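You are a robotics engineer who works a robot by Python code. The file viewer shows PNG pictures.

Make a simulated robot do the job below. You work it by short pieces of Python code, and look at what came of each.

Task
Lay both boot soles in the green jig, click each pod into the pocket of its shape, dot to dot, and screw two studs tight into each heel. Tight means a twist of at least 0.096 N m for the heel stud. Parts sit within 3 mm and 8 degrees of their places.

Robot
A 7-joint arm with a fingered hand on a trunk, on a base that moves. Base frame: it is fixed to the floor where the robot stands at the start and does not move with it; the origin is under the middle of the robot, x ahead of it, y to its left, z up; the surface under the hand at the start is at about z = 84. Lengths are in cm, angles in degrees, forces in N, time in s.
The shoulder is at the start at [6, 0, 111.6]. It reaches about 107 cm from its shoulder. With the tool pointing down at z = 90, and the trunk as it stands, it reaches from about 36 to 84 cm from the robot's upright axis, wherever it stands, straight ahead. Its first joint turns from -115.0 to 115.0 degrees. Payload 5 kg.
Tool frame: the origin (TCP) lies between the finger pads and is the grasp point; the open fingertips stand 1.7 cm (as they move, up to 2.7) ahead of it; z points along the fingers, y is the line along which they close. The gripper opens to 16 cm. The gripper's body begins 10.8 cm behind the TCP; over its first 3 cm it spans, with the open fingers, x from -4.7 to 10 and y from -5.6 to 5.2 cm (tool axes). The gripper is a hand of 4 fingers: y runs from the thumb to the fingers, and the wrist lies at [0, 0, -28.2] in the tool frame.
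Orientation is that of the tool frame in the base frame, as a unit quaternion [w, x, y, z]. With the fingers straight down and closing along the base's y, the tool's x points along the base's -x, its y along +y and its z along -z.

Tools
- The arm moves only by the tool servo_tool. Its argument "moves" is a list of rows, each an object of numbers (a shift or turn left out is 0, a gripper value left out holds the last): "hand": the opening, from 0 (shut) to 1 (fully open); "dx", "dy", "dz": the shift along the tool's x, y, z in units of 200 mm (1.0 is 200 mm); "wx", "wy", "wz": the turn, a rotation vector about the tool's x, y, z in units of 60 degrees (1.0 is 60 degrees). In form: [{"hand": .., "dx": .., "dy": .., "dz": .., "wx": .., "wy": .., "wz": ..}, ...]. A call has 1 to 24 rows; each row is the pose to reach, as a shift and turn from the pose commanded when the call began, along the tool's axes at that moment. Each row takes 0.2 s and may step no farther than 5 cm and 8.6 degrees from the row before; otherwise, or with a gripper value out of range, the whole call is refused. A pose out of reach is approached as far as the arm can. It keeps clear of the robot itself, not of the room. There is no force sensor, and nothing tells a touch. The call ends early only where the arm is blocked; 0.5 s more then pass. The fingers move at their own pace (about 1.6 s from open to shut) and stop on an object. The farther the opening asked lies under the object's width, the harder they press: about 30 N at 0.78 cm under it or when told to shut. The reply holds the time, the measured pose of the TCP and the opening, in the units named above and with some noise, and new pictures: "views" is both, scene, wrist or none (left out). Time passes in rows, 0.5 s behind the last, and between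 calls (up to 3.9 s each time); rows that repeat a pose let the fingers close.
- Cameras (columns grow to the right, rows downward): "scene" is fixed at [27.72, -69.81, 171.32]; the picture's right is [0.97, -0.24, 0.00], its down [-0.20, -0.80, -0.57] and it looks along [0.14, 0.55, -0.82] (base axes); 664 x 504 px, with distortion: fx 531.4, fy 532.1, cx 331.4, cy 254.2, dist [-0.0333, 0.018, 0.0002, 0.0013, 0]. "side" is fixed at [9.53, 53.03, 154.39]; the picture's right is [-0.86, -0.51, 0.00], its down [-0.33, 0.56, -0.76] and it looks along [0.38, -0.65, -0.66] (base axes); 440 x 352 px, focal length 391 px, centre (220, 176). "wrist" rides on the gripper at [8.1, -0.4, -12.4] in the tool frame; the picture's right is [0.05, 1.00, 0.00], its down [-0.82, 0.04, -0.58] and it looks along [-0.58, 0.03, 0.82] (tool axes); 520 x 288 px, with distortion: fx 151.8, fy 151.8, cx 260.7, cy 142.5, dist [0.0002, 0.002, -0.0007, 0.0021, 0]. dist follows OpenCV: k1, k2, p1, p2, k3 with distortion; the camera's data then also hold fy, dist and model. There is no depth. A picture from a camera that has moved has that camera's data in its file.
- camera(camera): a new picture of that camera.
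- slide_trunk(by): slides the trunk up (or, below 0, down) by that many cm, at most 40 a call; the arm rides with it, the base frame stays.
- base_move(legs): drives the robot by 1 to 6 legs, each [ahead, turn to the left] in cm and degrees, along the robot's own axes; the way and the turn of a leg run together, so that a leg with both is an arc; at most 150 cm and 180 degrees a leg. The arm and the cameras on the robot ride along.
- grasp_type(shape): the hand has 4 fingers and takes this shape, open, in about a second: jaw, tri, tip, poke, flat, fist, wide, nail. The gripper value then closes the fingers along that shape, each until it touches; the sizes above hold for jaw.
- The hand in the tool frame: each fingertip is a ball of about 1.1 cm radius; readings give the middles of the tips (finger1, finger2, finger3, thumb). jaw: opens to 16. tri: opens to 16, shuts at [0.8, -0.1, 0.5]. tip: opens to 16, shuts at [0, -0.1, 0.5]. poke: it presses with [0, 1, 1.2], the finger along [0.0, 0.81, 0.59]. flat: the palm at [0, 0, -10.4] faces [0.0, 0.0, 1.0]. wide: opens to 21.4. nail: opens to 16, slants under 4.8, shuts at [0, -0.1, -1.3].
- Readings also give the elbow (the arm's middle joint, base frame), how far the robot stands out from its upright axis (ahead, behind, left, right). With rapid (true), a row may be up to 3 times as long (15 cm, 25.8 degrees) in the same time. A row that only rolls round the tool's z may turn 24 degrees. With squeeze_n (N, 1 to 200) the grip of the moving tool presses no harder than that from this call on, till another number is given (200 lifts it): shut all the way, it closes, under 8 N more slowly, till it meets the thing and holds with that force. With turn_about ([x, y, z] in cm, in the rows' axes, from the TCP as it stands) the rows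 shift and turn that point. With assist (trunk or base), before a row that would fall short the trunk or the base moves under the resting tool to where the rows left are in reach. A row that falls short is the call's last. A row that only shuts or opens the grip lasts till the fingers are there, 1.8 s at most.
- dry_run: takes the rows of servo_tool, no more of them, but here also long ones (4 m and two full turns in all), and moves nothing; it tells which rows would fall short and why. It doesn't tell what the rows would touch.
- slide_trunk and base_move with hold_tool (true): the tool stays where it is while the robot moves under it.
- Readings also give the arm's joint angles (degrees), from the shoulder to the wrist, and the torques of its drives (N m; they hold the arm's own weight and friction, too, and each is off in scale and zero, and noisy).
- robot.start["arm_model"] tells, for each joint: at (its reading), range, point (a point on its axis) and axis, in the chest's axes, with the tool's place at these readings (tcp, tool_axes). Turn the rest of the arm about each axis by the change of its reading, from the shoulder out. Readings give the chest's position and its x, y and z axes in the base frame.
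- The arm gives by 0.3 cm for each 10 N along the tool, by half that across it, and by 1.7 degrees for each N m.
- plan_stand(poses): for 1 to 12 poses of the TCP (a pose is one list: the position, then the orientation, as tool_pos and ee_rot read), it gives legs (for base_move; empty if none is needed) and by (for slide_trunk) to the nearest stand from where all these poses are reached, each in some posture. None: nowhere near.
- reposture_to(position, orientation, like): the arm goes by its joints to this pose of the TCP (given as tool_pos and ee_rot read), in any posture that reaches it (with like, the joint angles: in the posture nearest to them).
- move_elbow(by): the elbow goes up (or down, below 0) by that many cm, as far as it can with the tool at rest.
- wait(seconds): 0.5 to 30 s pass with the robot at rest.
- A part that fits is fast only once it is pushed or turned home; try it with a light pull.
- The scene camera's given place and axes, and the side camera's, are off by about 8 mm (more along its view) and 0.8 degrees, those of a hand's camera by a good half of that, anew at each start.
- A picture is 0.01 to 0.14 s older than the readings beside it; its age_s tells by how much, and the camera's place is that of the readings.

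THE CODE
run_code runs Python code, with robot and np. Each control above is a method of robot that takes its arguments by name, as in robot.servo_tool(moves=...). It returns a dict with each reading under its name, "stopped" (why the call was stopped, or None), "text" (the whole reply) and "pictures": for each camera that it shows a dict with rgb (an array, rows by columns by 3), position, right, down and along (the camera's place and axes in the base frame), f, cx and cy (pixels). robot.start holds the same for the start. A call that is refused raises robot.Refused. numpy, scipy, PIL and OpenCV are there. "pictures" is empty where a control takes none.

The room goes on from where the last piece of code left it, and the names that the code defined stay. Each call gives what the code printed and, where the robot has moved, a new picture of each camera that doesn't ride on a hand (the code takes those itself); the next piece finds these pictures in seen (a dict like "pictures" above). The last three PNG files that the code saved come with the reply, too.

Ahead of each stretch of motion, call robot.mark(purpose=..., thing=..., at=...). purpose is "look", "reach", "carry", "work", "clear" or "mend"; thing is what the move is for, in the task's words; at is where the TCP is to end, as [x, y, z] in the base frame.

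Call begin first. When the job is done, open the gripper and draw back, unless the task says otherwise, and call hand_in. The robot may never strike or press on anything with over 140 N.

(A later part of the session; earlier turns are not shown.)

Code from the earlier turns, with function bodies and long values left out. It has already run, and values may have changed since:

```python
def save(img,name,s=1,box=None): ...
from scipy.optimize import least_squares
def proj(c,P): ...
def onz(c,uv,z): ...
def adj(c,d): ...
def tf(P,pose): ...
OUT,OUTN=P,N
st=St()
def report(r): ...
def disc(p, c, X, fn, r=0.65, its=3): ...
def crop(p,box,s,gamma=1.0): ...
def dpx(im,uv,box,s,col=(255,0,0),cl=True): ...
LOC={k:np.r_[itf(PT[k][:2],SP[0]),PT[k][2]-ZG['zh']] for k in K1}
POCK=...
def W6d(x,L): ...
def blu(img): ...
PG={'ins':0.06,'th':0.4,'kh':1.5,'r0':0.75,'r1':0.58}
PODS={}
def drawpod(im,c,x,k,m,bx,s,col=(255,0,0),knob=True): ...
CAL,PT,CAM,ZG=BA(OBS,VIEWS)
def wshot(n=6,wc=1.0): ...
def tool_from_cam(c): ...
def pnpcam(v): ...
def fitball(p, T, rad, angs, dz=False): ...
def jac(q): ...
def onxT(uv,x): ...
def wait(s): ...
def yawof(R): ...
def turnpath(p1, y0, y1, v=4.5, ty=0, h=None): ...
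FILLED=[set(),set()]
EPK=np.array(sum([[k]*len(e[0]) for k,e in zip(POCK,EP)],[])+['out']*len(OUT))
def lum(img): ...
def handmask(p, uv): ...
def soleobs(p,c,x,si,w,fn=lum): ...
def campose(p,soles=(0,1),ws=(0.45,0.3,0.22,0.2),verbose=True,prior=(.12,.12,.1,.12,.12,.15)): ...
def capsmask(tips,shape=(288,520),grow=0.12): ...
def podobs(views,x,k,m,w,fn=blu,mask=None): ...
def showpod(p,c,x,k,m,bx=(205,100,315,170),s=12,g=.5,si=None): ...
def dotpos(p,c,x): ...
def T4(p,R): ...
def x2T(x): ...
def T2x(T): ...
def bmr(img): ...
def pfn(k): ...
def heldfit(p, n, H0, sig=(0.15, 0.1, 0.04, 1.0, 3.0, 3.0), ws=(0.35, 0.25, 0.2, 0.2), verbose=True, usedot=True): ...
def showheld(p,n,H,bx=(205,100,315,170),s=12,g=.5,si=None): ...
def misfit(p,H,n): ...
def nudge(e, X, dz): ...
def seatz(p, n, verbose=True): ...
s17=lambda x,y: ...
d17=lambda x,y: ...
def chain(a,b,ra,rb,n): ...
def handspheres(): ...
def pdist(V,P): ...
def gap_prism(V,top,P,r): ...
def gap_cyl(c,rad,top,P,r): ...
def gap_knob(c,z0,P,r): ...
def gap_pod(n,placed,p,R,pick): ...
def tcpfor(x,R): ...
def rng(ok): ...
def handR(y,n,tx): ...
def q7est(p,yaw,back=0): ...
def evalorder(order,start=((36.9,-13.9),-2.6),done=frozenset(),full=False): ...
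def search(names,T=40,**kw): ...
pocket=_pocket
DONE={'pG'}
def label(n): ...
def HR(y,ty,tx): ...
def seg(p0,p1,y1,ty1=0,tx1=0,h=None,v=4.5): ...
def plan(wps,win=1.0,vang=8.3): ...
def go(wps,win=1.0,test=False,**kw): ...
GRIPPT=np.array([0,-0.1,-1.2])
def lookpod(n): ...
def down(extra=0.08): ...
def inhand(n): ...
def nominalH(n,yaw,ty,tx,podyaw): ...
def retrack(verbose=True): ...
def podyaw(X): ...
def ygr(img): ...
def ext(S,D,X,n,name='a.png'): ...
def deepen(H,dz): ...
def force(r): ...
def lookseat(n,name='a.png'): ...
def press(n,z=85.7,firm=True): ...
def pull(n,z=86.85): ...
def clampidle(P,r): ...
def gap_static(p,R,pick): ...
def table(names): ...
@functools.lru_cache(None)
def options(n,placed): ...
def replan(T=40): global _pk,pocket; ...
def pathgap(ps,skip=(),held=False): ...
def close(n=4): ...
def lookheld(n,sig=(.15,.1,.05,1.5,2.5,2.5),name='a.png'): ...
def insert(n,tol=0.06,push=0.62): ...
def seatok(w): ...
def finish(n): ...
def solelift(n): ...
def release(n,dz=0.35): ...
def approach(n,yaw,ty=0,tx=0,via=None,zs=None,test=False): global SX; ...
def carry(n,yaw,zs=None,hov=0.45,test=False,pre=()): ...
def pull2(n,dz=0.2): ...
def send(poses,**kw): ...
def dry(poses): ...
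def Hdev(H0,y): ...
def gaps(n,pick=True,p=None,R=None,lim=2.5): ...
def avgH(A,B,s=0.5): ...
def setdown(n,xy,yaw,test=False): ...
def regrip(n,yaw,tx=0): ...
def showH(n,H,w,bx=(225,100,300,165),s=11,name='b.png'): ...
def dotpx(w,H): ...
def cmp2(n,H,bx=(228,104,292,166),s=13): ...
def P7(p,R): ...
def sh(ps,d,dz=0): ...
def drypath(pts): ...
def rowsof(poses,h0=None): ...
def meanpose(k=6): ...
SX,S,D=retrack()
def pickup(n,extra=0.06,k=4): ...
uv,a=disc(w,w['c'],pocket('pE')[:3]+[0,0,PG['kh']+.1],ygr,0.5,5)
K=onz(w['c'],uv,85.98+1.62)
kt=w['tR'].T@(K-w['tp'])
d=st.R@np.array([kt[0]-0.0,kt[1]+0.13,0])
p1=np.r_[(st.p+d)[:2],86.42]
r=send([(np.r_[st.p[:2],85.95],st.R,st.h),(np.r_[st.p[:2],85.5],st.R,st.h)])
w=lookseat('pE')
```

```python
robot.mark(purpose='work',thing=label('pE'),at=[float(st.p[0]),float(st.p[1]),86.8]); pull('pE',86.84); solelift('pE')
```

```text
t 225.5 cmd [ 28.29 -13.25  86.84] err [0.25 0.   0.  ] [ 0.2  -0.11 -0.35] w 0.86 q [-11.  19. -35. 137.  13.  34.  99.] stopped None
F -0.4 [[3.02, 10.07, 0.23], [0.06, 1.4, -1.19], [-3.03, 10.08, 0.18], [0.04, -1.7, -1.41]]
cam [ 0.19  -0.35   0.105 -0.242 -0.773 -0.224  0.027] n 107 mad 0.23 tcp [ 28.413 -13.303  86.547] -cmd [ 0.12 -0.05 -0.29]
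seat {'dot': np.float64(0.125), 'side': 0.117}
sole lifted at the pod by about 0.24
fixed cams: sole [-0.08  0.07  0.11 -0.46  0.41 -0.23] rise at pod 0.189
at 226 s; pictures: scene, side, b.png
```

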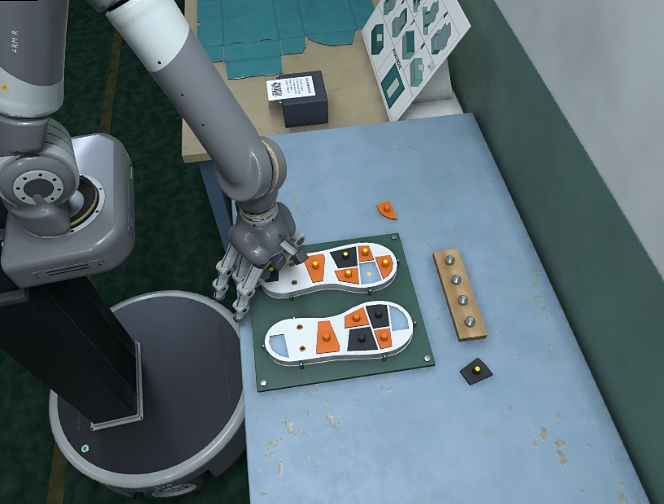

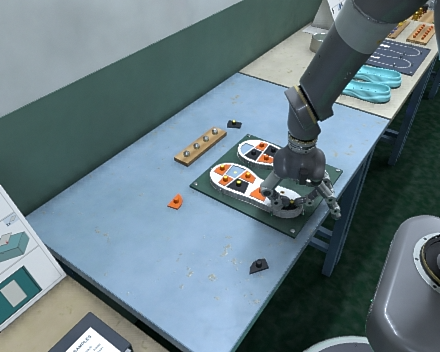

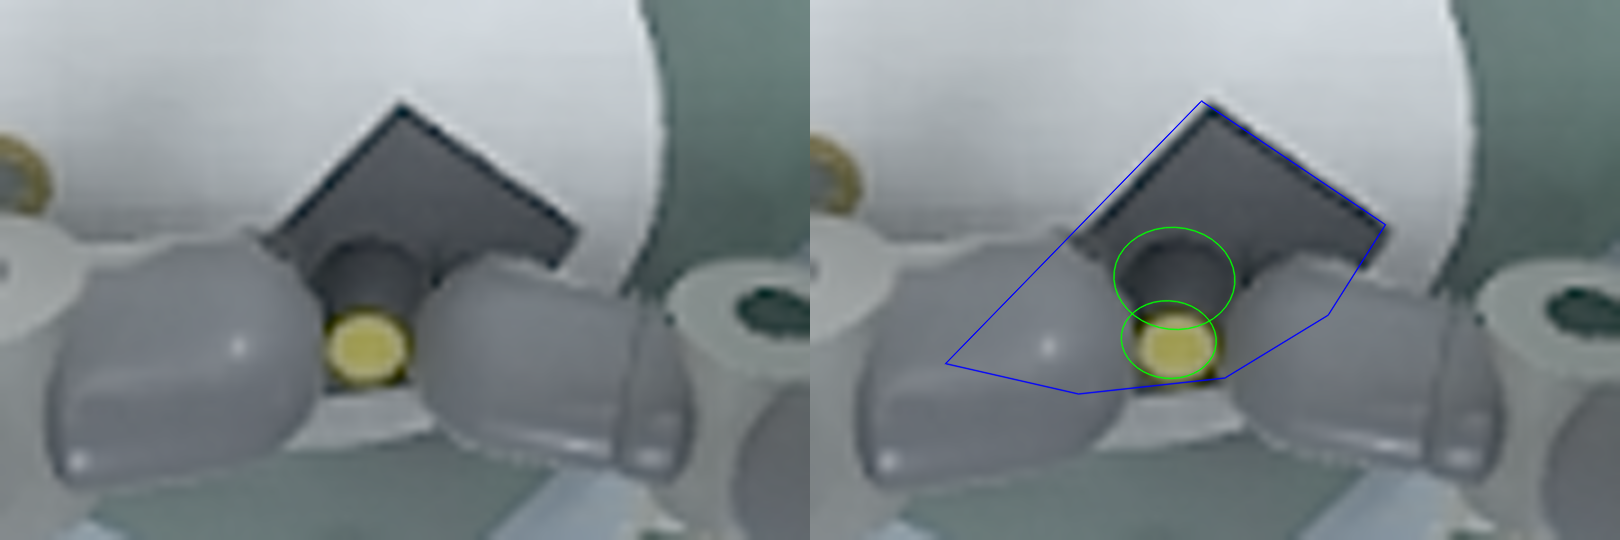

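```python
FILLED[0].add('heel'); DONE.add('pE')
n='pF'; dl=PODS[n]['x'][5]-pocket(n)[5]; print(dl)
for tx in(0,3,5):
  for yp in list(range(-60,5,5))+list(range(-200,-140,10)):
    R=HR(yp,0,tx); g=gaps(n,False,pocket(n)[:3]+[0,0,1.58]-R@GRIPPT,R,1.2); R2=HR(yp+dl,0,tx); g2=gaps(n,True,PODS[n]['x'][:3]+[0,0,1.56]-R2@GRIPPT,R2,1.2)
    if min(list(g.values())+list(g2.values())+[9])>-0.1: print(tx,yp,round(yp+dl-360),g,g2)
```

```text
110.61980449296155
Traceback (most recent call last):
  File "code149", line 5, in <module>
    R=HR(yp,0,tx); g=gaps(n,False,pocket(n)[:3]+[0,0,1.58]-R@GRIPPT,R,1.2); R2=HR(yp+dl,0,tx); g2=gaps(n,True,PODS[n]['x'][:3]+[0,0,1.56]-R2@GRIPPT,R2,1.2)
                                                                                                  ~~~~^^^^^^^^^^^^^^^^^^^^^^^^^^^^^^^^^^^^^^^^^^^^^^^^^^^^^
  File "code105", line 4, in gaps
    g=gap_static(p,R,pick); g.update({o:gap_pod(o,o in DONE,p,R,pick) for o in ALL if o!=n and np.linalg.norm((pocket(o) if o in DONE else PODS[o]['x'])[:2]-p[:2])<20})
  File "code73", line 20, in gap_static
    g['jig'+nm]=min([gap_cyl(c,.35,ZJ+1.7,P,r) for c in PINS]+[gap_prism(tf(OUT[::4]*[1,1-2*i],SX[i][[0,1,5]]),SX[i][2],P,r) for i in(0,1)])
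                                                                         ~~^^^^^^^^^^^^^^^^^^^^^^^^^^^^^^^^^^^
  File "code9", line 34, in tf
    def tf(P,pose): return np.asarray(P)@R2(pose[2]).T+pose[:2]
                                         ~~^^^^^^^^^
TypeError: 'numpy.ndarray' object is not callable
at 226 s; pictures: none, as the robot has not moved
```

```python
def R2(a):
    a=np.radians(a); return np.array([[np.cos(a),-np.sin(a)],[np.sin(a),np.cos(a)]])
import types,dis
used=set()
def walk(co):
    for i in dis.get_instructions(co):
        if i.opname=='LOAD_GLOBAL': used.add(i.argval)
    for c_ in co.co_consts:
        if isinstance(c_,types.CodeType): walk(c_)
for k_,v_ in list(globals().items()):
    if isinstance(v_,types.FunctionType) and v_.__code__.co_filename.startswith('code'): walk(v_.__code__)
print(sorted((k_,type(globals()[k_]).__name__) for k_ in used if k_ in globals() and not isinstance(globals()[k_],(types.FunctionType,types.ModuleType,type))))
print(tf(np.array([[1.,0]]),np.array([0,0,90.])), retrack()[0][0])
def scan(n,yps,txs=(0,3,5)):
  dl=PODS[n]['x'][5]-pocket(n)[5]
  for tx in txs:
    for yp in yps:
      Ra=HR(yp,0,tx); g=gaps(n,False,pocket(n)[:3]+[0,0,1.58]-Ra@GRIPPT,Ra,1.2); Rb=HR(yp+dl,0,tx); g2=gaps(n,True,PODS[n]['x'][:3]+[0,0,1.56]-Rb@GRIPPT,Rb,1.2)
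      if min(list(g.values())+list(g2.values())+[9])>-0.1: print(tx,yp,round(yp+dl-360),g,g2)
scan('pF',list(range(-60,15,5))+list(range(-200,-140,10)))
```

```text
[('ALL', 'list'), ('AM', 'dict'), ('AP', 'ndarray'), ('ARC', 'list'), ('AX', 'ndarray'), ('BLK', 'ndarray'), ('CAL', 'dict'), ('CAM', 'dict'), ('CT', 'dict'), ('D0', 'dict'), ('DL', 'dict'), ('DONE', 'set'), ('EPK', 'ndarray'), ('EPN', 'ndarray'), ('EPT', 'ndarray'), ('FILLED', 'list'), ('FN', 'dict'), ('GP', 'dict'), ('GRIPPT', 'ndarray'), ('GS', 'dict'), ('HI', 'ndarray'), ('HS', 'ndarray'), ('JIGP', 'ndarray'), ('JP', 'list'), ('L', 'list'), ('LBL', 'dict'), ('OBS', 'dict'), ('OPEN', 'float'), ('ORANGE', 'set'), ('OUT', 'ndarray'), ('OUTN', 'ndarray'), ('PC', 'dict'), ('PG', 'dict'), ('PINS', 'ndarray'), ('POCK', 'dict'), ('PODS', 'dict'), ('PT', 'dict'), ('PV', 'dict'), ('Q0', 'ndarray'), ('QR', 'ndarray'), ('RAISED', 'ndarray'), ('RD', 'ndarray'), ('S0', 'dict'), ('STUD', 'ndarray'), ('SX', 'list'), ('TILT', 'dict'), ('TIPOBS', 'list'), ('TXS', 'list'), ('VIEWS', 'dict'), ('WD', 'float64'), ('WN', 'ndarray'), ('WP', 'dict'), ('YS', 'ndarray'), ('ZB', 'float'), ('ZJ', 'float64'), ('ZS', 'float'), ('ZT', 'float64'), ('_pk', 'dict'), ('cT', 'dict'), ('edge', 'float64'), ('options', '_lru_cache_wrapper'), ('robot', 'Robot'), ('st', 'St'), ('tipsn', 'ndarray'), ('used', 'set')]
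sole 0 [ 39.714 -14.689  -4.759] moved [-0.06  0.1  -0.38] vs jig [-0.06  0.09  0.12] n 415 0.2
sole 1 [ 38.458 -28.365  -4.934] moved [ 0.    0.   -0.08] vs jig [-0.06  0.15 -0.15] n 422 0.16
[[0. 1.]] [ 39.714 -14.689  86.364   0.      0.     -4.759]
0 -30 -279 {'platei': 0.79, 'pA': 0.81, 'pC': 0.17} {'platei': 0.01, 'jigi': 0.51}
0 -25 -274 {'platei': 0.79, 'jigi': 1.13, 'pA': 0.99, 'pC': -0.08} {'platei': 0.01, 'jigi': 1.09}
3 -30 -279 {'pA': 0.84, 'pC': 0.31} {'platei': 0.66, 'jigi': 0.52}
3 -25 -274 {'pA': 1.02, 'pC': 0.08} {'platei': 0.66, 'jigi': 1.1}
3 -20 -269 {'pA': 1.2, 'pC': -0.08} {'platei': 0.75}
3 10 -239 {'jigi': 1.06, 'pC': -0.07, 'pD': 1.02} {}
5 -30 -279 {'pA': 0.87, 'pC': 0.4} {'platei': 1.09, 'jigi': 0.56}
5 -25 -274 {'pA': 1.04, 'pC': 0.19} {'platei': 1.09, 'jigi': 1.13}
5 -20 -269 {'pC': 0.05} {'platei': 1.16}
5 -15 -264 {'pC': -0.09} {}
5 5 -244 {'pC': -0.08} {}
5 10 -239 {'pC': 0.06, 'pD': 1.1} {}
at 226 s; pictures: none, as the robot has not moved
```

```python
ps=approach('pF',-279.5,tx=4,test=True); g=pathgap(ps,skip=('pE','pF')); print(g)
assert all(v[0]>0.3 for v in g.values())
release('pE',0.38); w=approach('pF',-279.5,tx=4); print(gaps('pF'))
```

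```text
15 {} every row is in reach
{'jigh': (1.08, 0), 'qd': (1.69, 9), 'qf': (1.89, 10), 'jigi': (1.49, 14)}
t 226.4 cmd [ 28.29 -13.25  86.46] err [ 0.09 -0.02 -0.  ] [ 0.2  -0.11 -0.25] w 1.7 q [-11.  19. -35. 137.  14.  34.  99.] stopped None
[[2.95, 10.38, -0.05], [-0.04, 1.9, -1.29], [-3.03, 10.42, -0.02], [0.0, -2.16, -1.39]]
t 230.0 cmd [ 59.04 -40.07  86.54] err [ 0.25 -0.16  0.  ] [ 0.13 -0.27 -0.09] w 2.1 q [ 23.  77. -39.  27.   4. 103. 118.] stopped None
sole 0 [ 39.682 -14.731  -4.622] moved [-0.09  0.06 -0.24] vs jig [-0.09  0.05  0.26] n 492 0.12
sole 1 [ 38.463 -28.38   -4.891] moved [ 0.01 -0.01 -0.04] vs jig [-0.05  0.13 -0.1 ] n 550 0.16
cam [ 0.023 -0.097  0.069 -0.039  0.076 -0.012 -0.024] n 125 mad 0.16 tcp [ 59.21  -40.227  86.441] -cmd [ 0.17 -0.16 -0.1 ]
pod [ 59.29  -40.012  83.906   0.      0.    106.134] mad 0.09 91
was [ 59.218 -40.098 106.238]
to grip [-0.099  0.25  -2.105] tips [[3.06, 12.44, -1.42], [0.0, 2.08, -1.12], [-3.02, 12.52, -1.54], [0.02, -2.44, -1.39]]
{'plate': 2.24, 'platei': 0.97, 'jigi': 0.23, 'qf': 2.42}
at 230 s; pictures: scene, side, a.png
```

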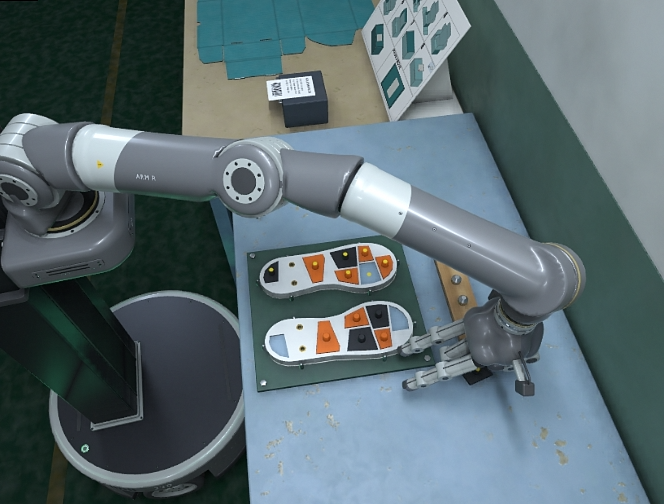

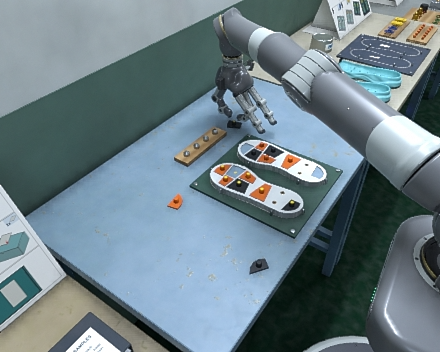

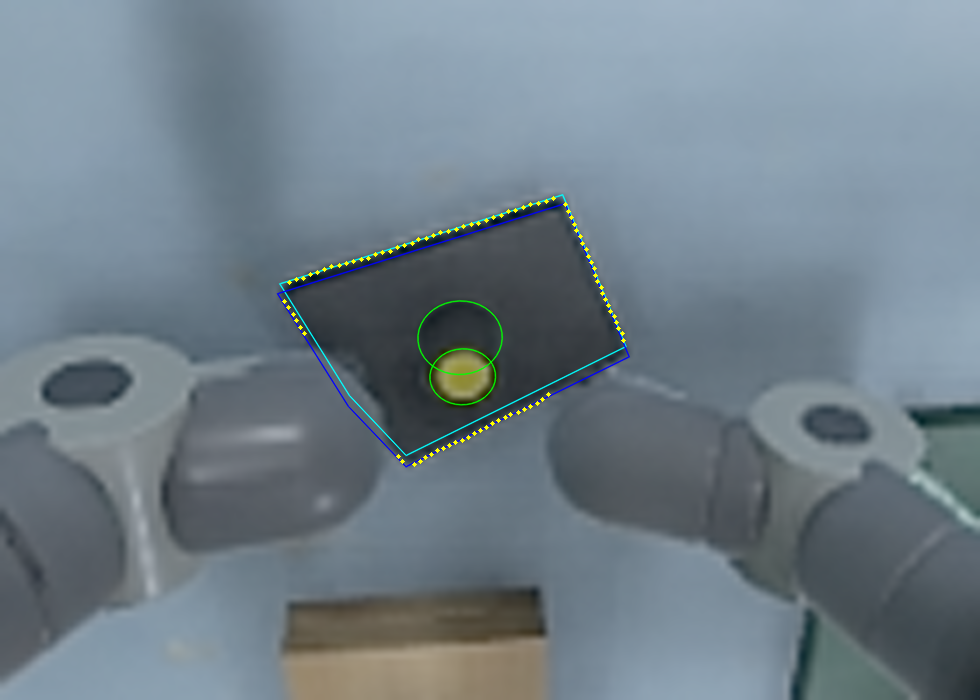

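```python
pickup('pF',k=3); ps=carry('pF',-30,test=True); print(pathgap(ps,skip=('pF',)))
p,R,h=ps[-1]; print(gaps('pF',False,p-[0,0,.9],R))
```

```text
t 231.3 cmd [ 58.94 -39.82  84.37] err [ 0.06 -0.05  0.11] [ 0.12 -0.43 -0.09] w 2.14 q [ 22.  77. -38.  31.   6.  98. 119.] stopped None
[0.39, -32.83, -4.85, -9.52, -0.18, 0.22, 0.15]
F 3.3
t 233.2 cmd [ 58.94 -39.82  84.37] err [ 0.03 -0.09  0.21] [ 0.16  0.05 -0.09] w 0.76 q [ 22.  77. -38.  30.   6.  99. 119.] stopped None
[[2.98, 10.11, -0.01], [0.03, 1.26, -1.21], [-3.02, 11.02, -0.43], [-0.04, -1.77, -1.38]] [0.15, -32.85, -4.58, -9.43, 0.08, -0.25, 0.12]
held dev [ 0.08 -0.04  0.03  1.    0.07  0.67 -0.1 ] at [ 0.083 -0.276  0.422] mad 0.08 62 sd [0.03 0.02 0.05 0.8  0.82 0.42]
24 {'rapid': True} every row is in reach
{'platei': (1.35, 0), 'jigi': (0.34, 0), 'jigh': (0.97, 23), 'pA': (1.11, 23), 'pC': (1.11, 23)}
{'platei': 1.52, 'jigi': 1.77, 'pA': 0.8, 'pB': 1.89, 'pC': 0.39}
at 233 s; pictures: scene, side, c.png
```

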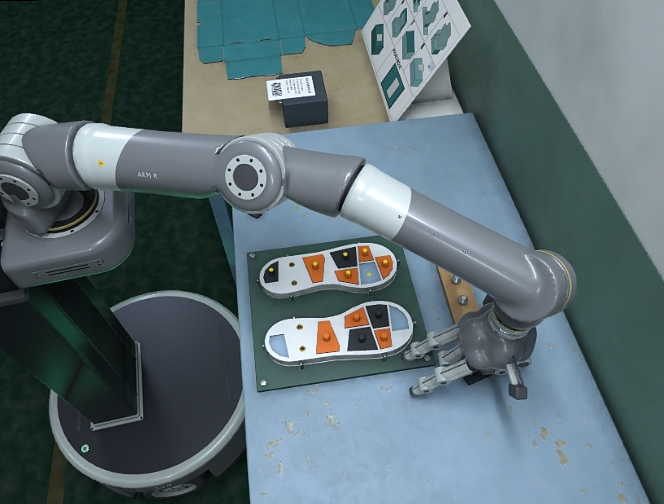

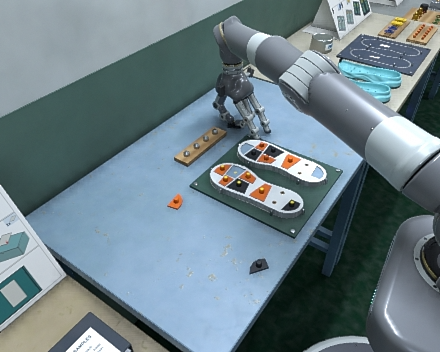

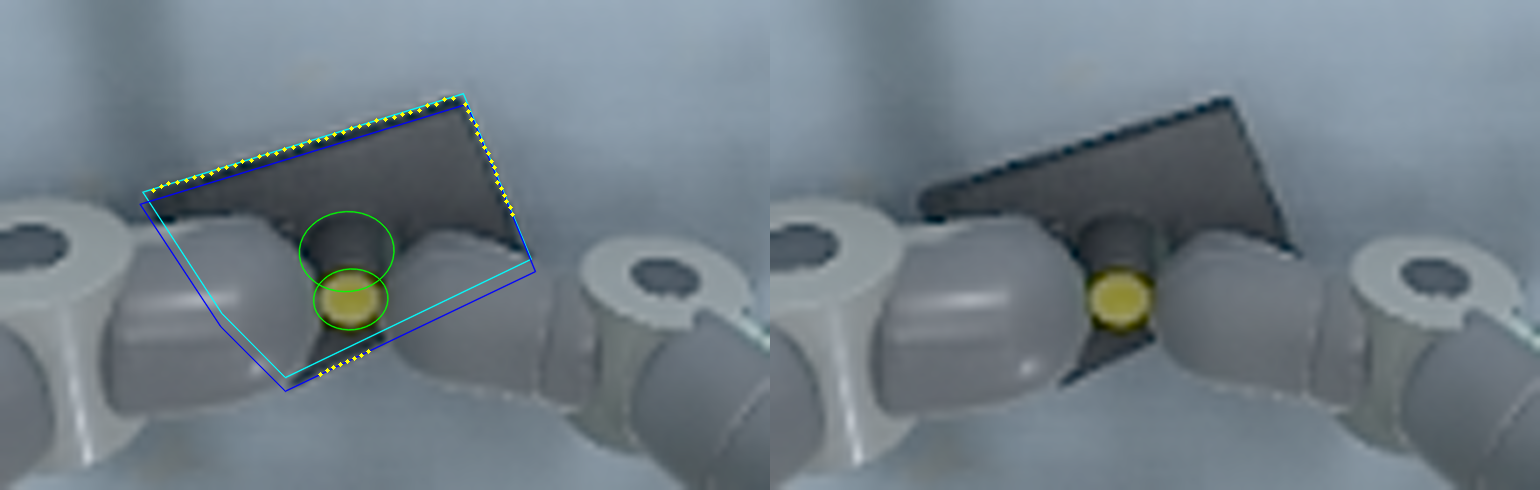

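```python
print(set(EPK))
def soleobs2(p,c,x,si,w,skip=()):
    old=FILLED[si]
    try:
        FILLED[si]=set(EPK)-old|set(skip); a=soleobs(p,c,x,si,w,blu) if (old-set(skip)) else None
        FILLED[si]=old|set(skip)|(set(EPK)-set(POCK)); b=soleobs(p,c,x,si,w,lum) if set(POCK)-old-set(skip) else None
        FILLED[si]=set(POCK); o=soleobs(p,c,x,si,w,lum)
    finally: FILLED[si]=old
    return [(t,g) for t,g in((a,0),(b,0),(o,1)) if t is not None]
def campose2(p,si,skip=(),ws=(0.3,0.22,0.2),prior=(.2,.2,.12,.15,.15,.4),wo=0.5,verbose=True):
    c0=adj(p['c0'],CAL['W']); y=np.zeros(8); campose(p,(si,),verbose=False,prior=prior); c=p['c']
    for w in ws:
        ob=[(W6d(SX[si],o[0]),o[1],o[2],np.full(len(o[0]),g)) for o,g in soleobs2(p,c,SX[si],si,w,skip) if len(o[0])]
        X,u,n,g=[np.concatenate(a) for a in zip(*ob)]; wt=np.where(g==1,wo,1)
        def f(y):
            e=((proj(adj(c0,y[:6]),X)-u)*n).sum(1)+y[6+g]; e=np.sign(e)*np.sqrt(np.log1p((e/.25)**2))
            return np.r_[e*0.6*wt,y[:6]/prior,y[6:]/.2]
        s=least_squares(f,y); y=s.x; c=adj(c0,y[:6])
    p['c']=c; p['tp'],p['tR']=tool_from_cam(c); e=((proj(c,X)-u)*n).sum(1)+y[6+g]; p['obs']=(X,u,n,g)
    if verbose: print('cam2',y,'n',(g==0).sum(),(g==1).sum(),'mad',np.median(np.abs(e[g==0])).round(2),np.median(np.abs(e[g==1])).round(2),'tcp',p['tp'],'-cmd',(p['tp']-p['cp']).round(2))
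w=carry('pF',-30); misfit(w,st.Hpick,'pF'); campose2(w,0,skip=('f4',)); misfit(w,st.Hpick,'pF')
showH('pF',st.Hpick,w); print(dotpx(st.wpick,st.Hpick),dotpx(w,st.Hpick))
def showsole(w,si,bx=(160,50,350,190),s=7,name='c.png'):
    im=crop(w,bx,s,.7); m=[1,1-2*si]
    for V in POCK.values(): dpx(im,proj(w['c'],W6d(SX[si],np.c_[V*m,np.zeros(len(V))])),bx,s,(255,0,0))
    dpx(im,proj(w['c'],W6d(SX[si],np.c_[OUT*m,np.zeros(len(OUT))])),bx,s,(255,0,255)); t=np.linspace(0,2*np.pi,30)
    for k in('h1a','h1b'): dpx(im,proj(w['c'],W6d(SX[si],np.c_[np.array(LOC[k][:2])*m+.575*np.c_[np.cos(t),np.sin(t)],0*t])),bx,s,(0,0,255))
    save(im,name)
showsole(w,0)
```

```text
{np.str_('out'), np.str_('f3'), np.str_('mid'), np.str_('toe'), np.str_('heel'), np.str_('f1'), np.str_('f4'), np.str_('f2')}
t 238.4 cmd [ 46.57 -17.41  87.3 ] err [ 0.17 -0.04 -0.13] [ 0.14 -0.04 -0.21] w 0.71 q [ 36.  35.  19. 104. -23.  49. -86.] stopped None
yaw -29.6 [[3.03, 9.99, 0.19], [0.03, 1.26, -1.21], [-2.97, 10.03, 0.25], [-0.04, -1.77, -1.38]] [-0.26, -24.45, 2.35, -9.57, 0.14, -0.11, 0.14]
cam [ 0.023  0.012 -0.057  0.021  0.004  0.059  0.014] n 83 mad 0.27 tcp [ 46.637 -17.395  87.258] -cmd [ 0.06  0.02 -0.05]
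held dev [ 0.31 -0.08  0.    4.44  4.38  2.11  0.08] at [ 0.43  -0.41   0.382] mad 0.12 57 sd [0.03 0.01 0.05 0.86 1.16 0.46]
to go [ 0.305 -0.074 -0.854  1.374] tilt [6.1 1.3]
to go [-0.064 -0.02  -0.824  0.253] tilt [0.6 0.6]
cam2 [ 0.015 -0.031 -0.035 -0.001  0.049  0.152 -0.032 -0.131] n 138 82 mad 0.12 0.3 tcp [ 46.625 -17.38   87.218] -cmd [ 0.05  0.03 -0.09]
to go [-0.052 -0.035 -0.783  0.303] tilt [0.5 0.5]
[254.748 142.126] [254.656 141.892]
at 238 s; pictures: scene, side, a.png, b.png, c.png
```

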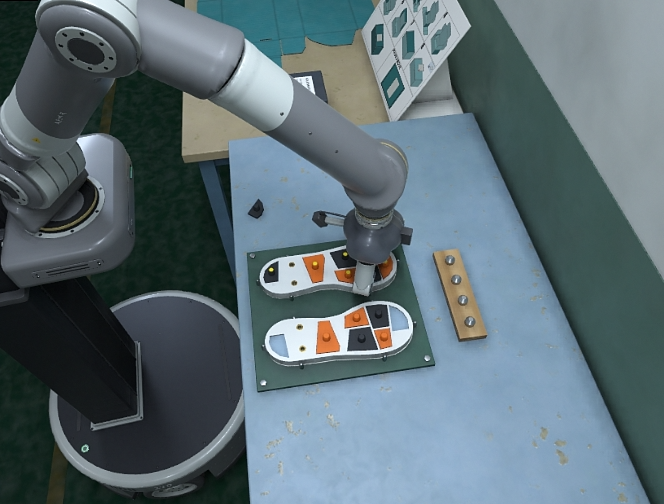

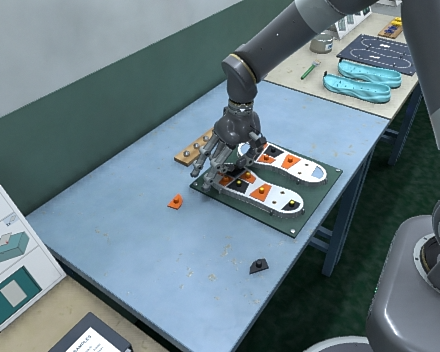

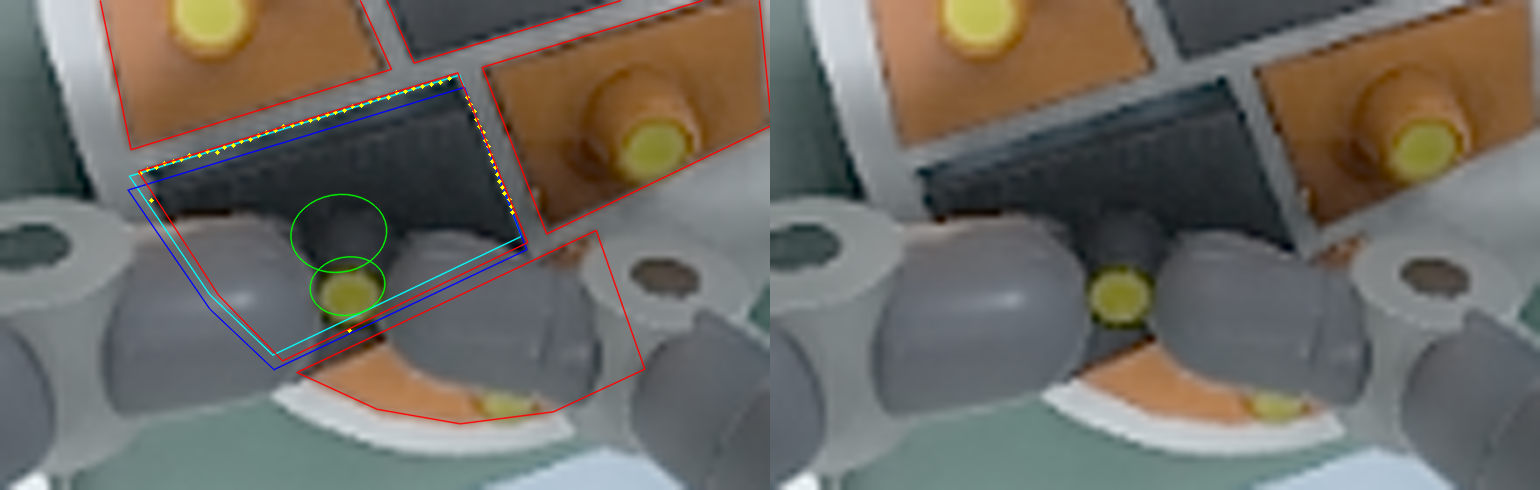

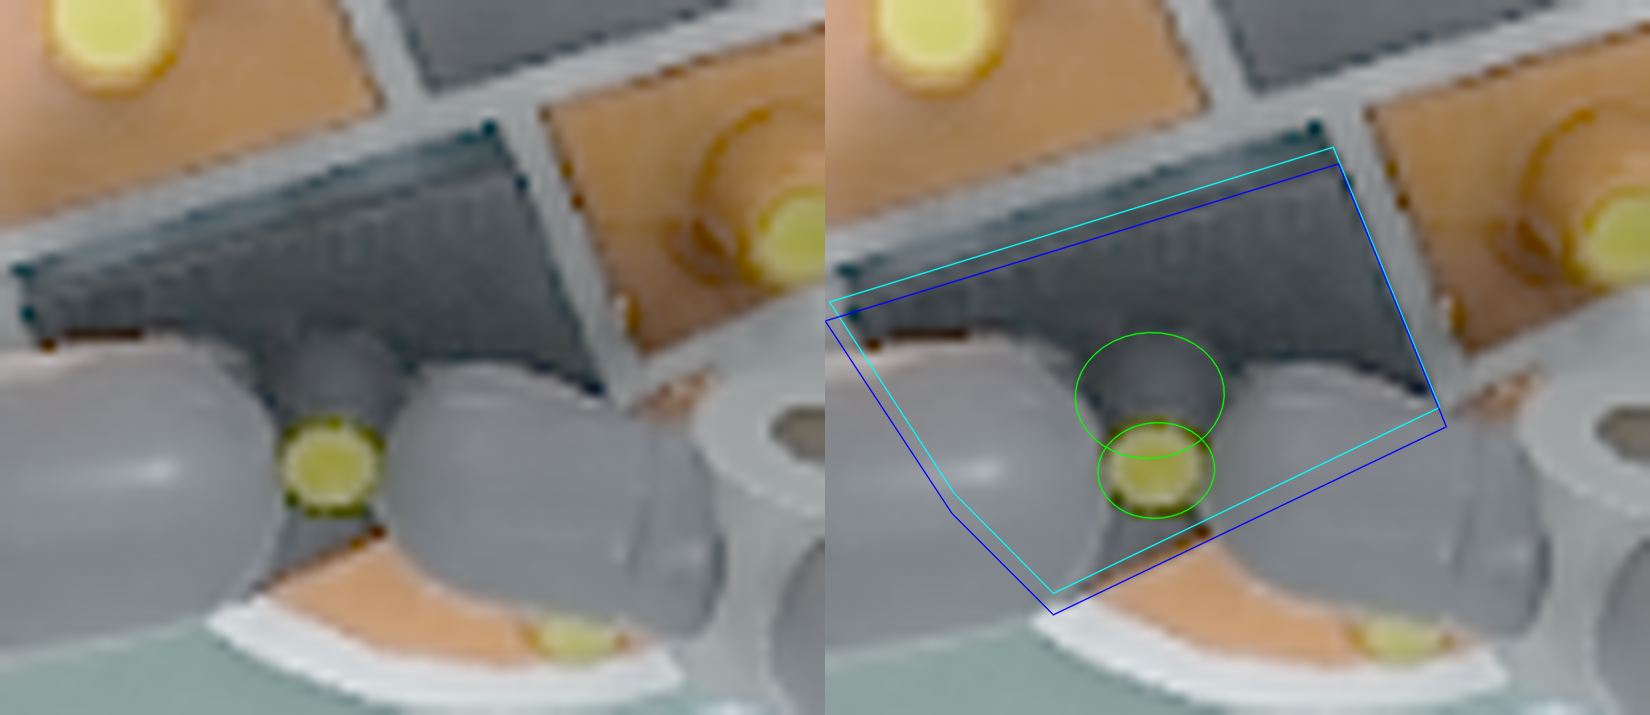

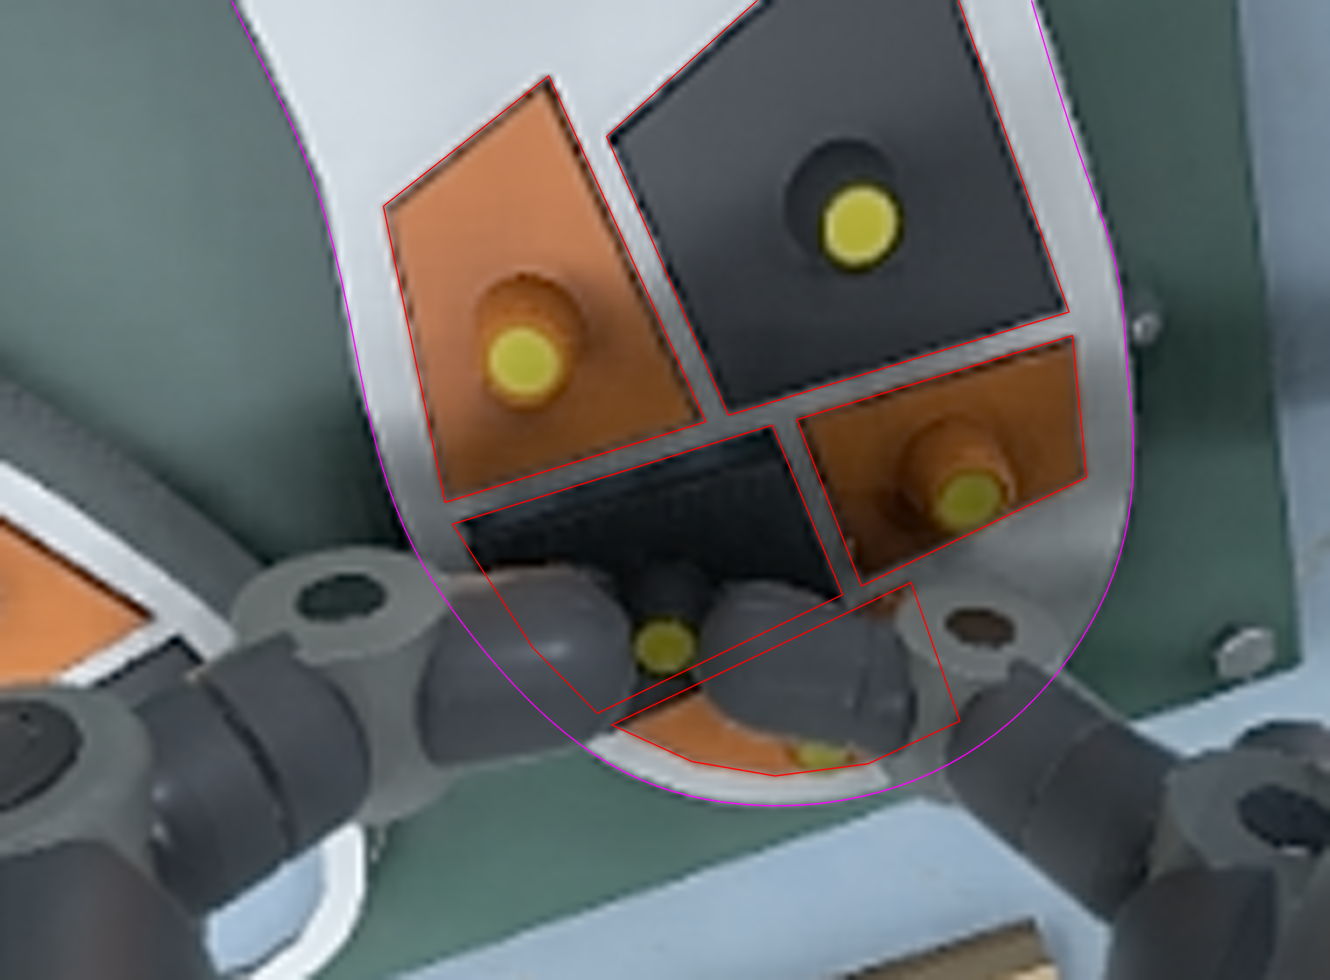

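```python
st.lastT=T4(w['tp'],w['tR']); st.H=T4([0.02,0,0],np.eye(3))@st.Hpick; st.e,st.X=misfit(w,st.H,'pF')
insert('pF',push=0.88); w=lookseat('pF')
```

```text
to go [-0.035 -0.045 -0.783  0.303] tilt [0.5 0.5]
t 239.9 cmd [ 46.54 -17.46  85.64] err [ 0.   -0.1   0.92] [-0.12 -0.11 -0.04] w 1.04 q [ 35.  36.  18. 104. -23.  48. -85.] stopped None
F 16.2 [[2.93, 10.89, -0.28], [0.03, 1.32, -1.15], [-3.03, 10.73, -0.23], [0.0, -1.64, -1.55]] zoff 0.1
cam [-0.071  0.107 -0.249  0.019 -0.077  0.115  0.037] n 87 mad 0.24 tcp [ 46.477 -17.548  86.464] -cmd [-0.06 -0.09  0.82]
seat {'dot': np.float64(0.21), 'side': 0.057}
at 240 s; pictures: scene, side, a.png
```

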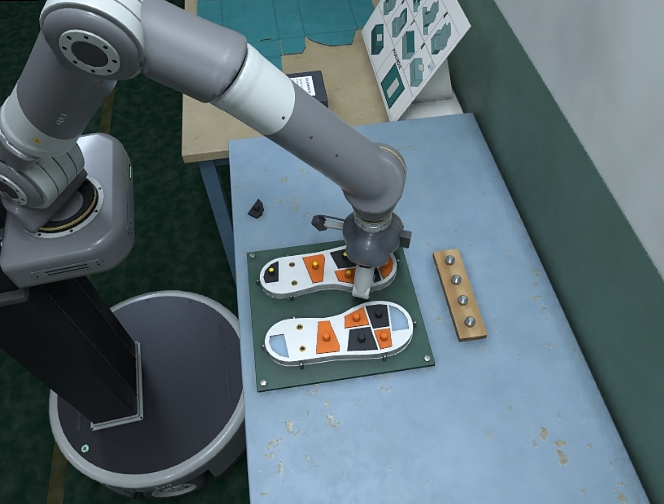

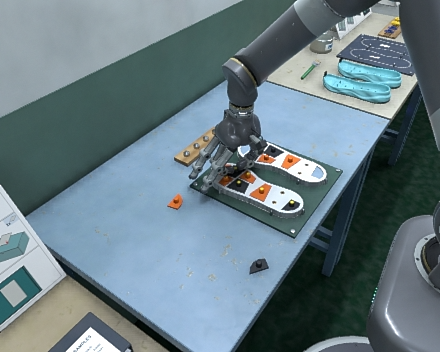

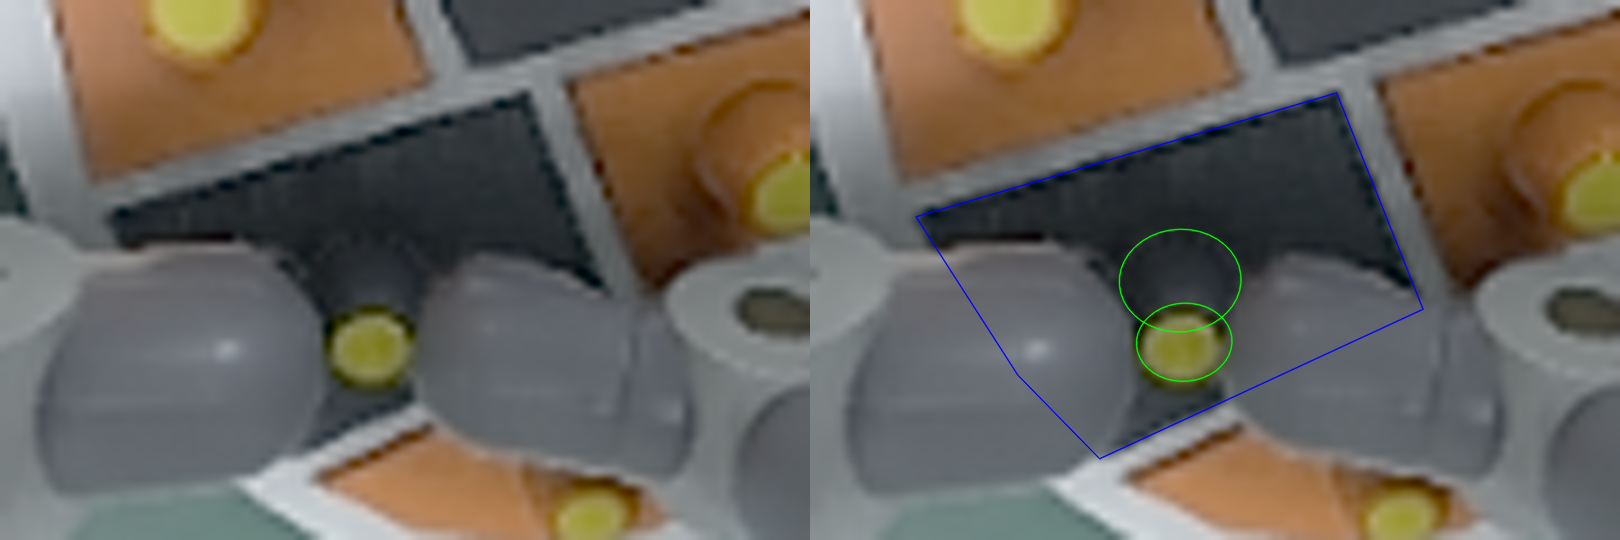

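```python
def lookseat(n,name='a.png'):
    si=0 if PODS[n]['m']==1 else 1
    w=wshot(8); w['hm']=capsmask(st.r['fingertips']); campose2(w,si,skip=(PODS[n]['k'],),prior=(.3,.3,.3,.3,.3,.4)); seatz(w,n); st.w=w
    bx=(215,105,305,165); im=crop(w,bx,9,.5); im2=im.copy(); drawpod(im2,w['c'],pocket(n)+[0,0,.05,0,0,0],PODS[n]['k'],PODS[n]['m'],bx,9,(0,0,255)); save(np.hstack([im,im2]),name); return w
r=send([(st.p-[0,0,0.2],st.R,st.h)]); print('F',round(force(r),1),r['fingertips']); w=lookseat('pF')
```

```text
t 240.3 cmd [ 46.54 -17.46  85.44] err [-0.01 -0.13  1.08] [-0.51 -0.25  0.06] w 1.08 q [ 35.  36.  18. 104. -23.  48. -85.] stopped None
F 21.2 [[3.02, 10.3, -0.05], [-0.01, 1.31, -1.31], [-3.01, 10.19, 0.08], [0.0, -1.64, -1.55]]
cam2 [-0.087  0.074 -0.222 -0.03   0.044  0.185 -0.034 -0.118] n 148 82 mad 0.13 0.33 tcp [ 46.48  -17.557  86.363] -cmd [-0.06 -0.1   0.92]
seat {'dot': np.float64(0.143), 'side': 0.047}
at 240 s; pictures: scene, side, a.png
```

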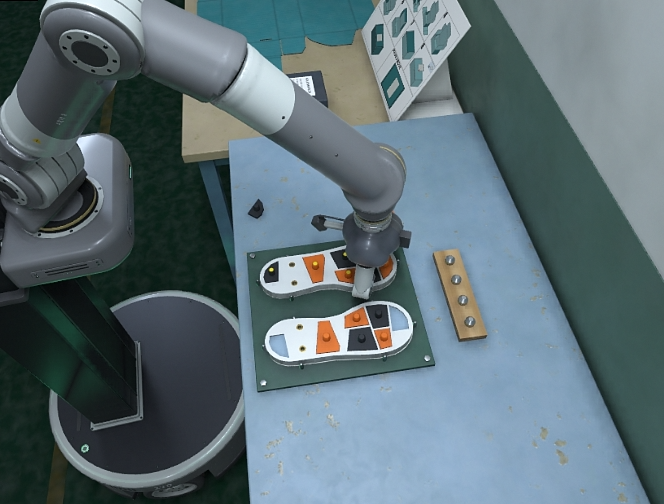

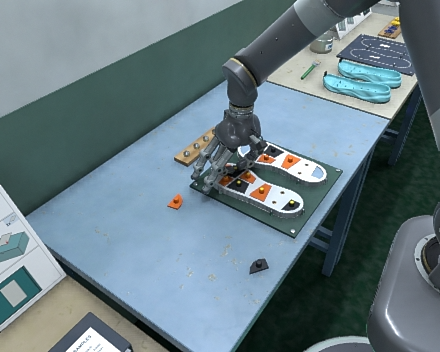

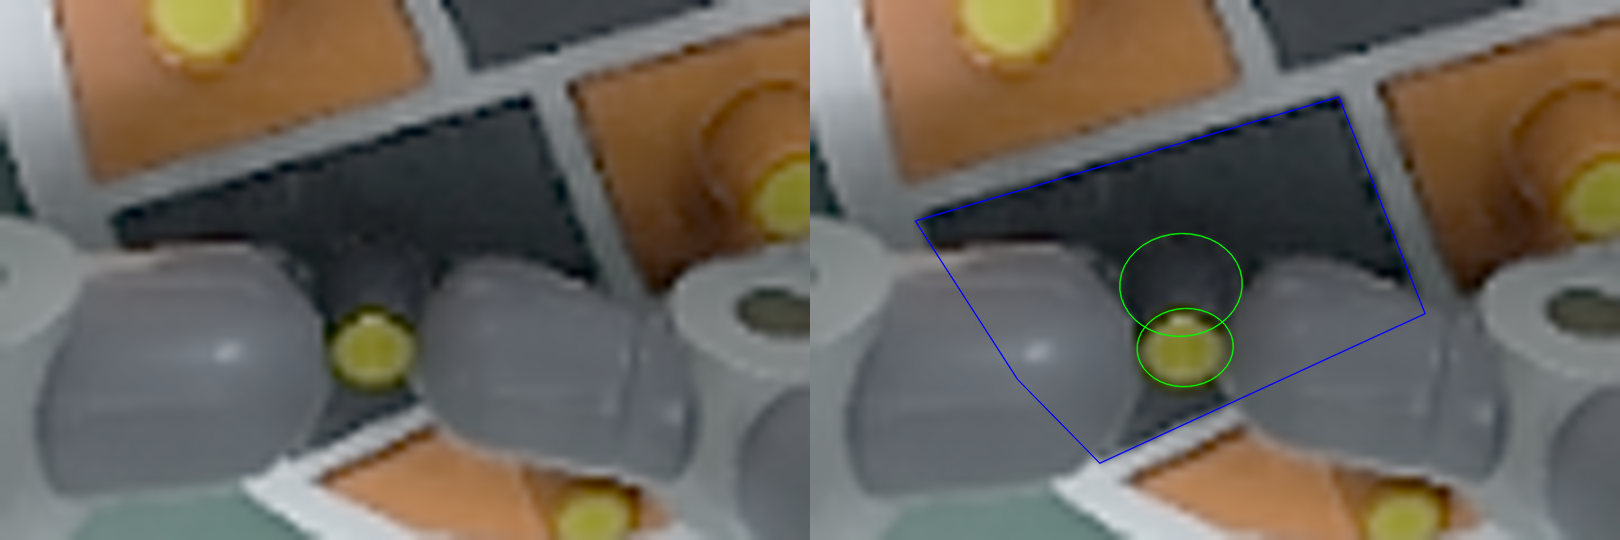

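```python
def pull(n,z=86.85):
    si=0 if PODS[n]['m']==1 else 1; p1=np.r_[st.p[:2],z+st.zoff]
    r=send([(st.p+(p1-st.p)*s,st.R,st.h) for s in(.45,.8,1)]); print('F',round(force(r),1),r['fingertips'])
    w=wshot(8); w['hm']=capsmask(r['fingertips']); tp0=w['tp'].copy(); campose2(w,si,skip=(PODS[n]['k'],),prior=(.6,.6,.6,2,2,1)); seatz(w,n); print('sole lifted at the pod by about',round(tp0[2]-w['tp'][2],2))
    bx=(215,105,305,165); im=crop(w,bx,9,.5); im2=im.copy(); drawpod(im2,w['c'],pocket(n)+[0,0,.05,0,0,0],PODS[n]['k'],PODS[n]['m'],bx,9,(0,0,255)); save(np.hstack([im,im2]),'b.png'); st.w=w
pull('pF',86.82); solelift('pF')
```

```text
t 241.3 cmd [ 46.54 -17.46  86.92] err [ 0.14 -0.12 -0.06] [ 0.13 -0.05 -0.04] w 0.64 q [ 36.  35.  19. 104. -23.  49. -86.] stopped None
F 0.5 [[2.94, 9.99, 0.17], [0.01, 1.24, -1.16], [-3.01, 10.01, 0.17], [-0.05, -1.74, -1.38]]
cam2 [-0.009 -0.18  -0.029  0.002  0.312 -0.169 -0.    -0.105] n 148 82 mad 0.11 0.3 tcp [ 46.536 -17.459  86.796] -cmd [-0.   -0.   -0.12]
seat {'dot': np.float64(0.058), 'side': 0.035}
sole lifted at the pod by about 0.08
fixed cams: sole [-0.02 -0.1   0.04 -0.3  -0.02 -0.47] rise at pod 0.051
at 241 s; pictures: scene, side, b.png
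```

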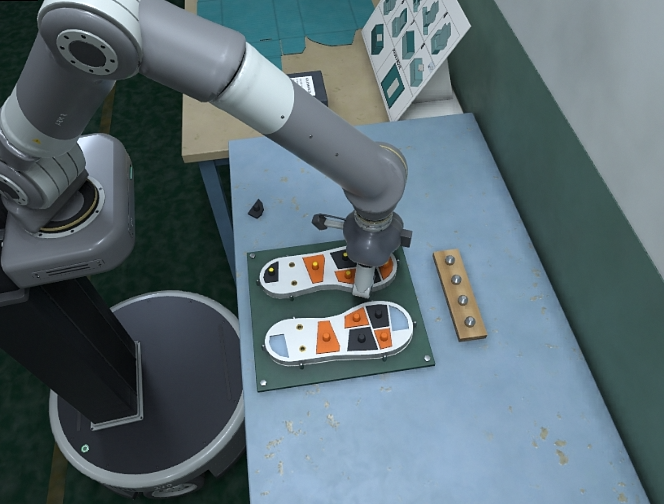

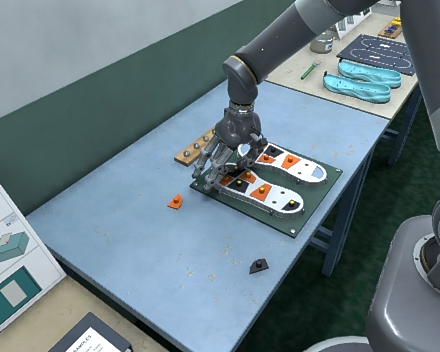

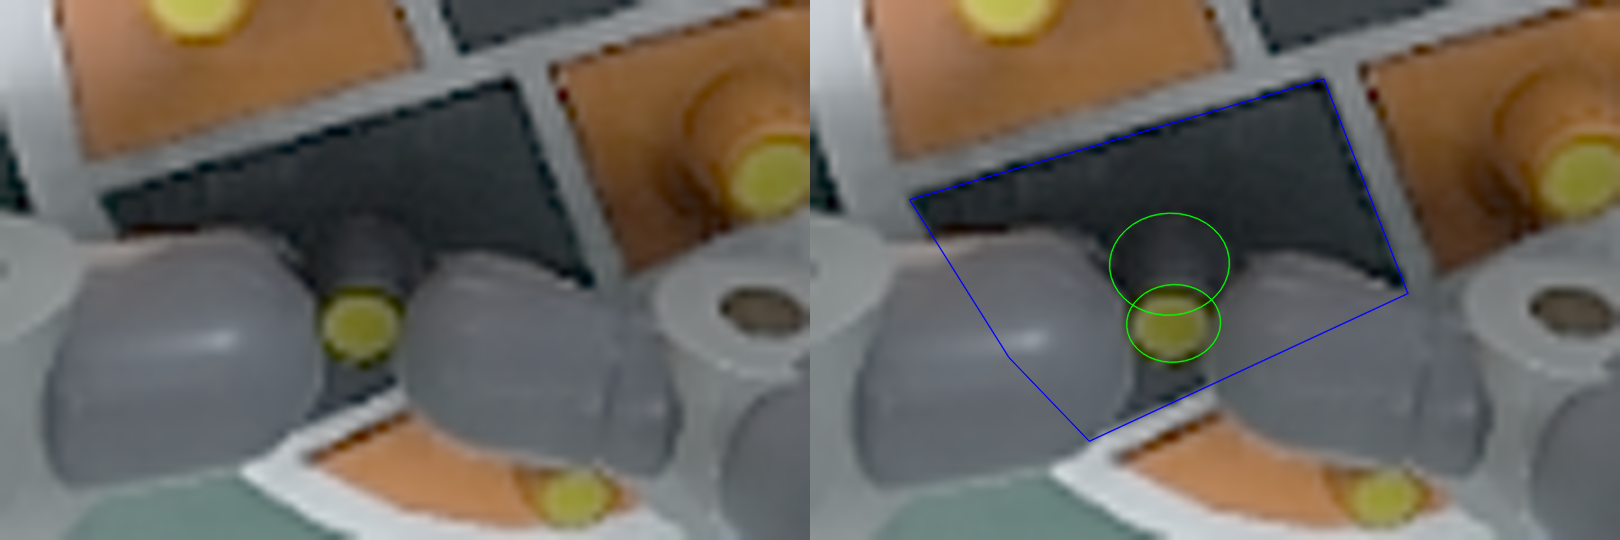

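```python
p0=st.p.copy()
r=send([(np.r_[p0[:2],86.6],st.R,0.0),(np.r_[p0[:2],86.42],st.R,0.0)]); print(r['fingertips'],round(force(r),1))
r=robot.servo_tool(moves=[{'hand':0.0},{'hand':0.0,'dz':-0.25/20},{'hand':0.0,'dz':-0.48/20}],squeeze_n=12); st.p=st.p-st.R@[0,0,0.48]; report(r); print(r['fingertips'])
w=wshot(8); w['hm']=capsmask(r['fingertips']); tp0=w['tp'].copy(); campose2(w,0,skip=('f4',),prior=(.6,.6,.6,2,2,1)); seatz(w,'pF'); print('sole lifted',round(tp0[2]-w['tp'][2],2)); solelift('pF')
save(crop(w,(215,105,305,165),9,.5),'b.png')
```

```text
t 242.0 cmd [ 46.54 -17.46  86.42] err [ 0.1  -0.11  0.44] [ 0.18 -0.31  0.07] w 0.74 q [ 36.  36.  19. 104. -23.  49. -86.] stopped None
[[2.94, 9.99, 0.17], [0.01, 1.24, -1.16], [-3.01, 10.01, 0.17], [-0.05, -1.74, -1.38]] 9.1
t 243.1 cmd [ 46.52 -17.49  86.9 ] err [ 0.1   0.01 -0.08] [ 0.1  -0.16 -0.04] w 0.53 q [ 36.  36.  19. 104. -23.  49. -86.] stopped None
[[2.93, 9.5, 0.42], [0.01, 1.24, -1.16], [-3.01, 9.48, 0.35], [-0.05, -1.74, -1.38]]
cam2 [-0.052 -0.055 -0.025 -0.035  0.346  0.18  -0.046 -0.105] n 147 81 mad 0.12 0.3 tcp [ 46.55  -17.462  86.842] -cmd [ 0.03  0.02 -0.06]
seat {'dot': np.float64(0.131), 'side': 0.036}
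sole lifted 0.01
fixed cams: sole [ 0.01 -0.04  0.03 -0.32 -0.02 -0.13] rise at pod 0.044
at 243 s; pictures: scene, side, b.png
```

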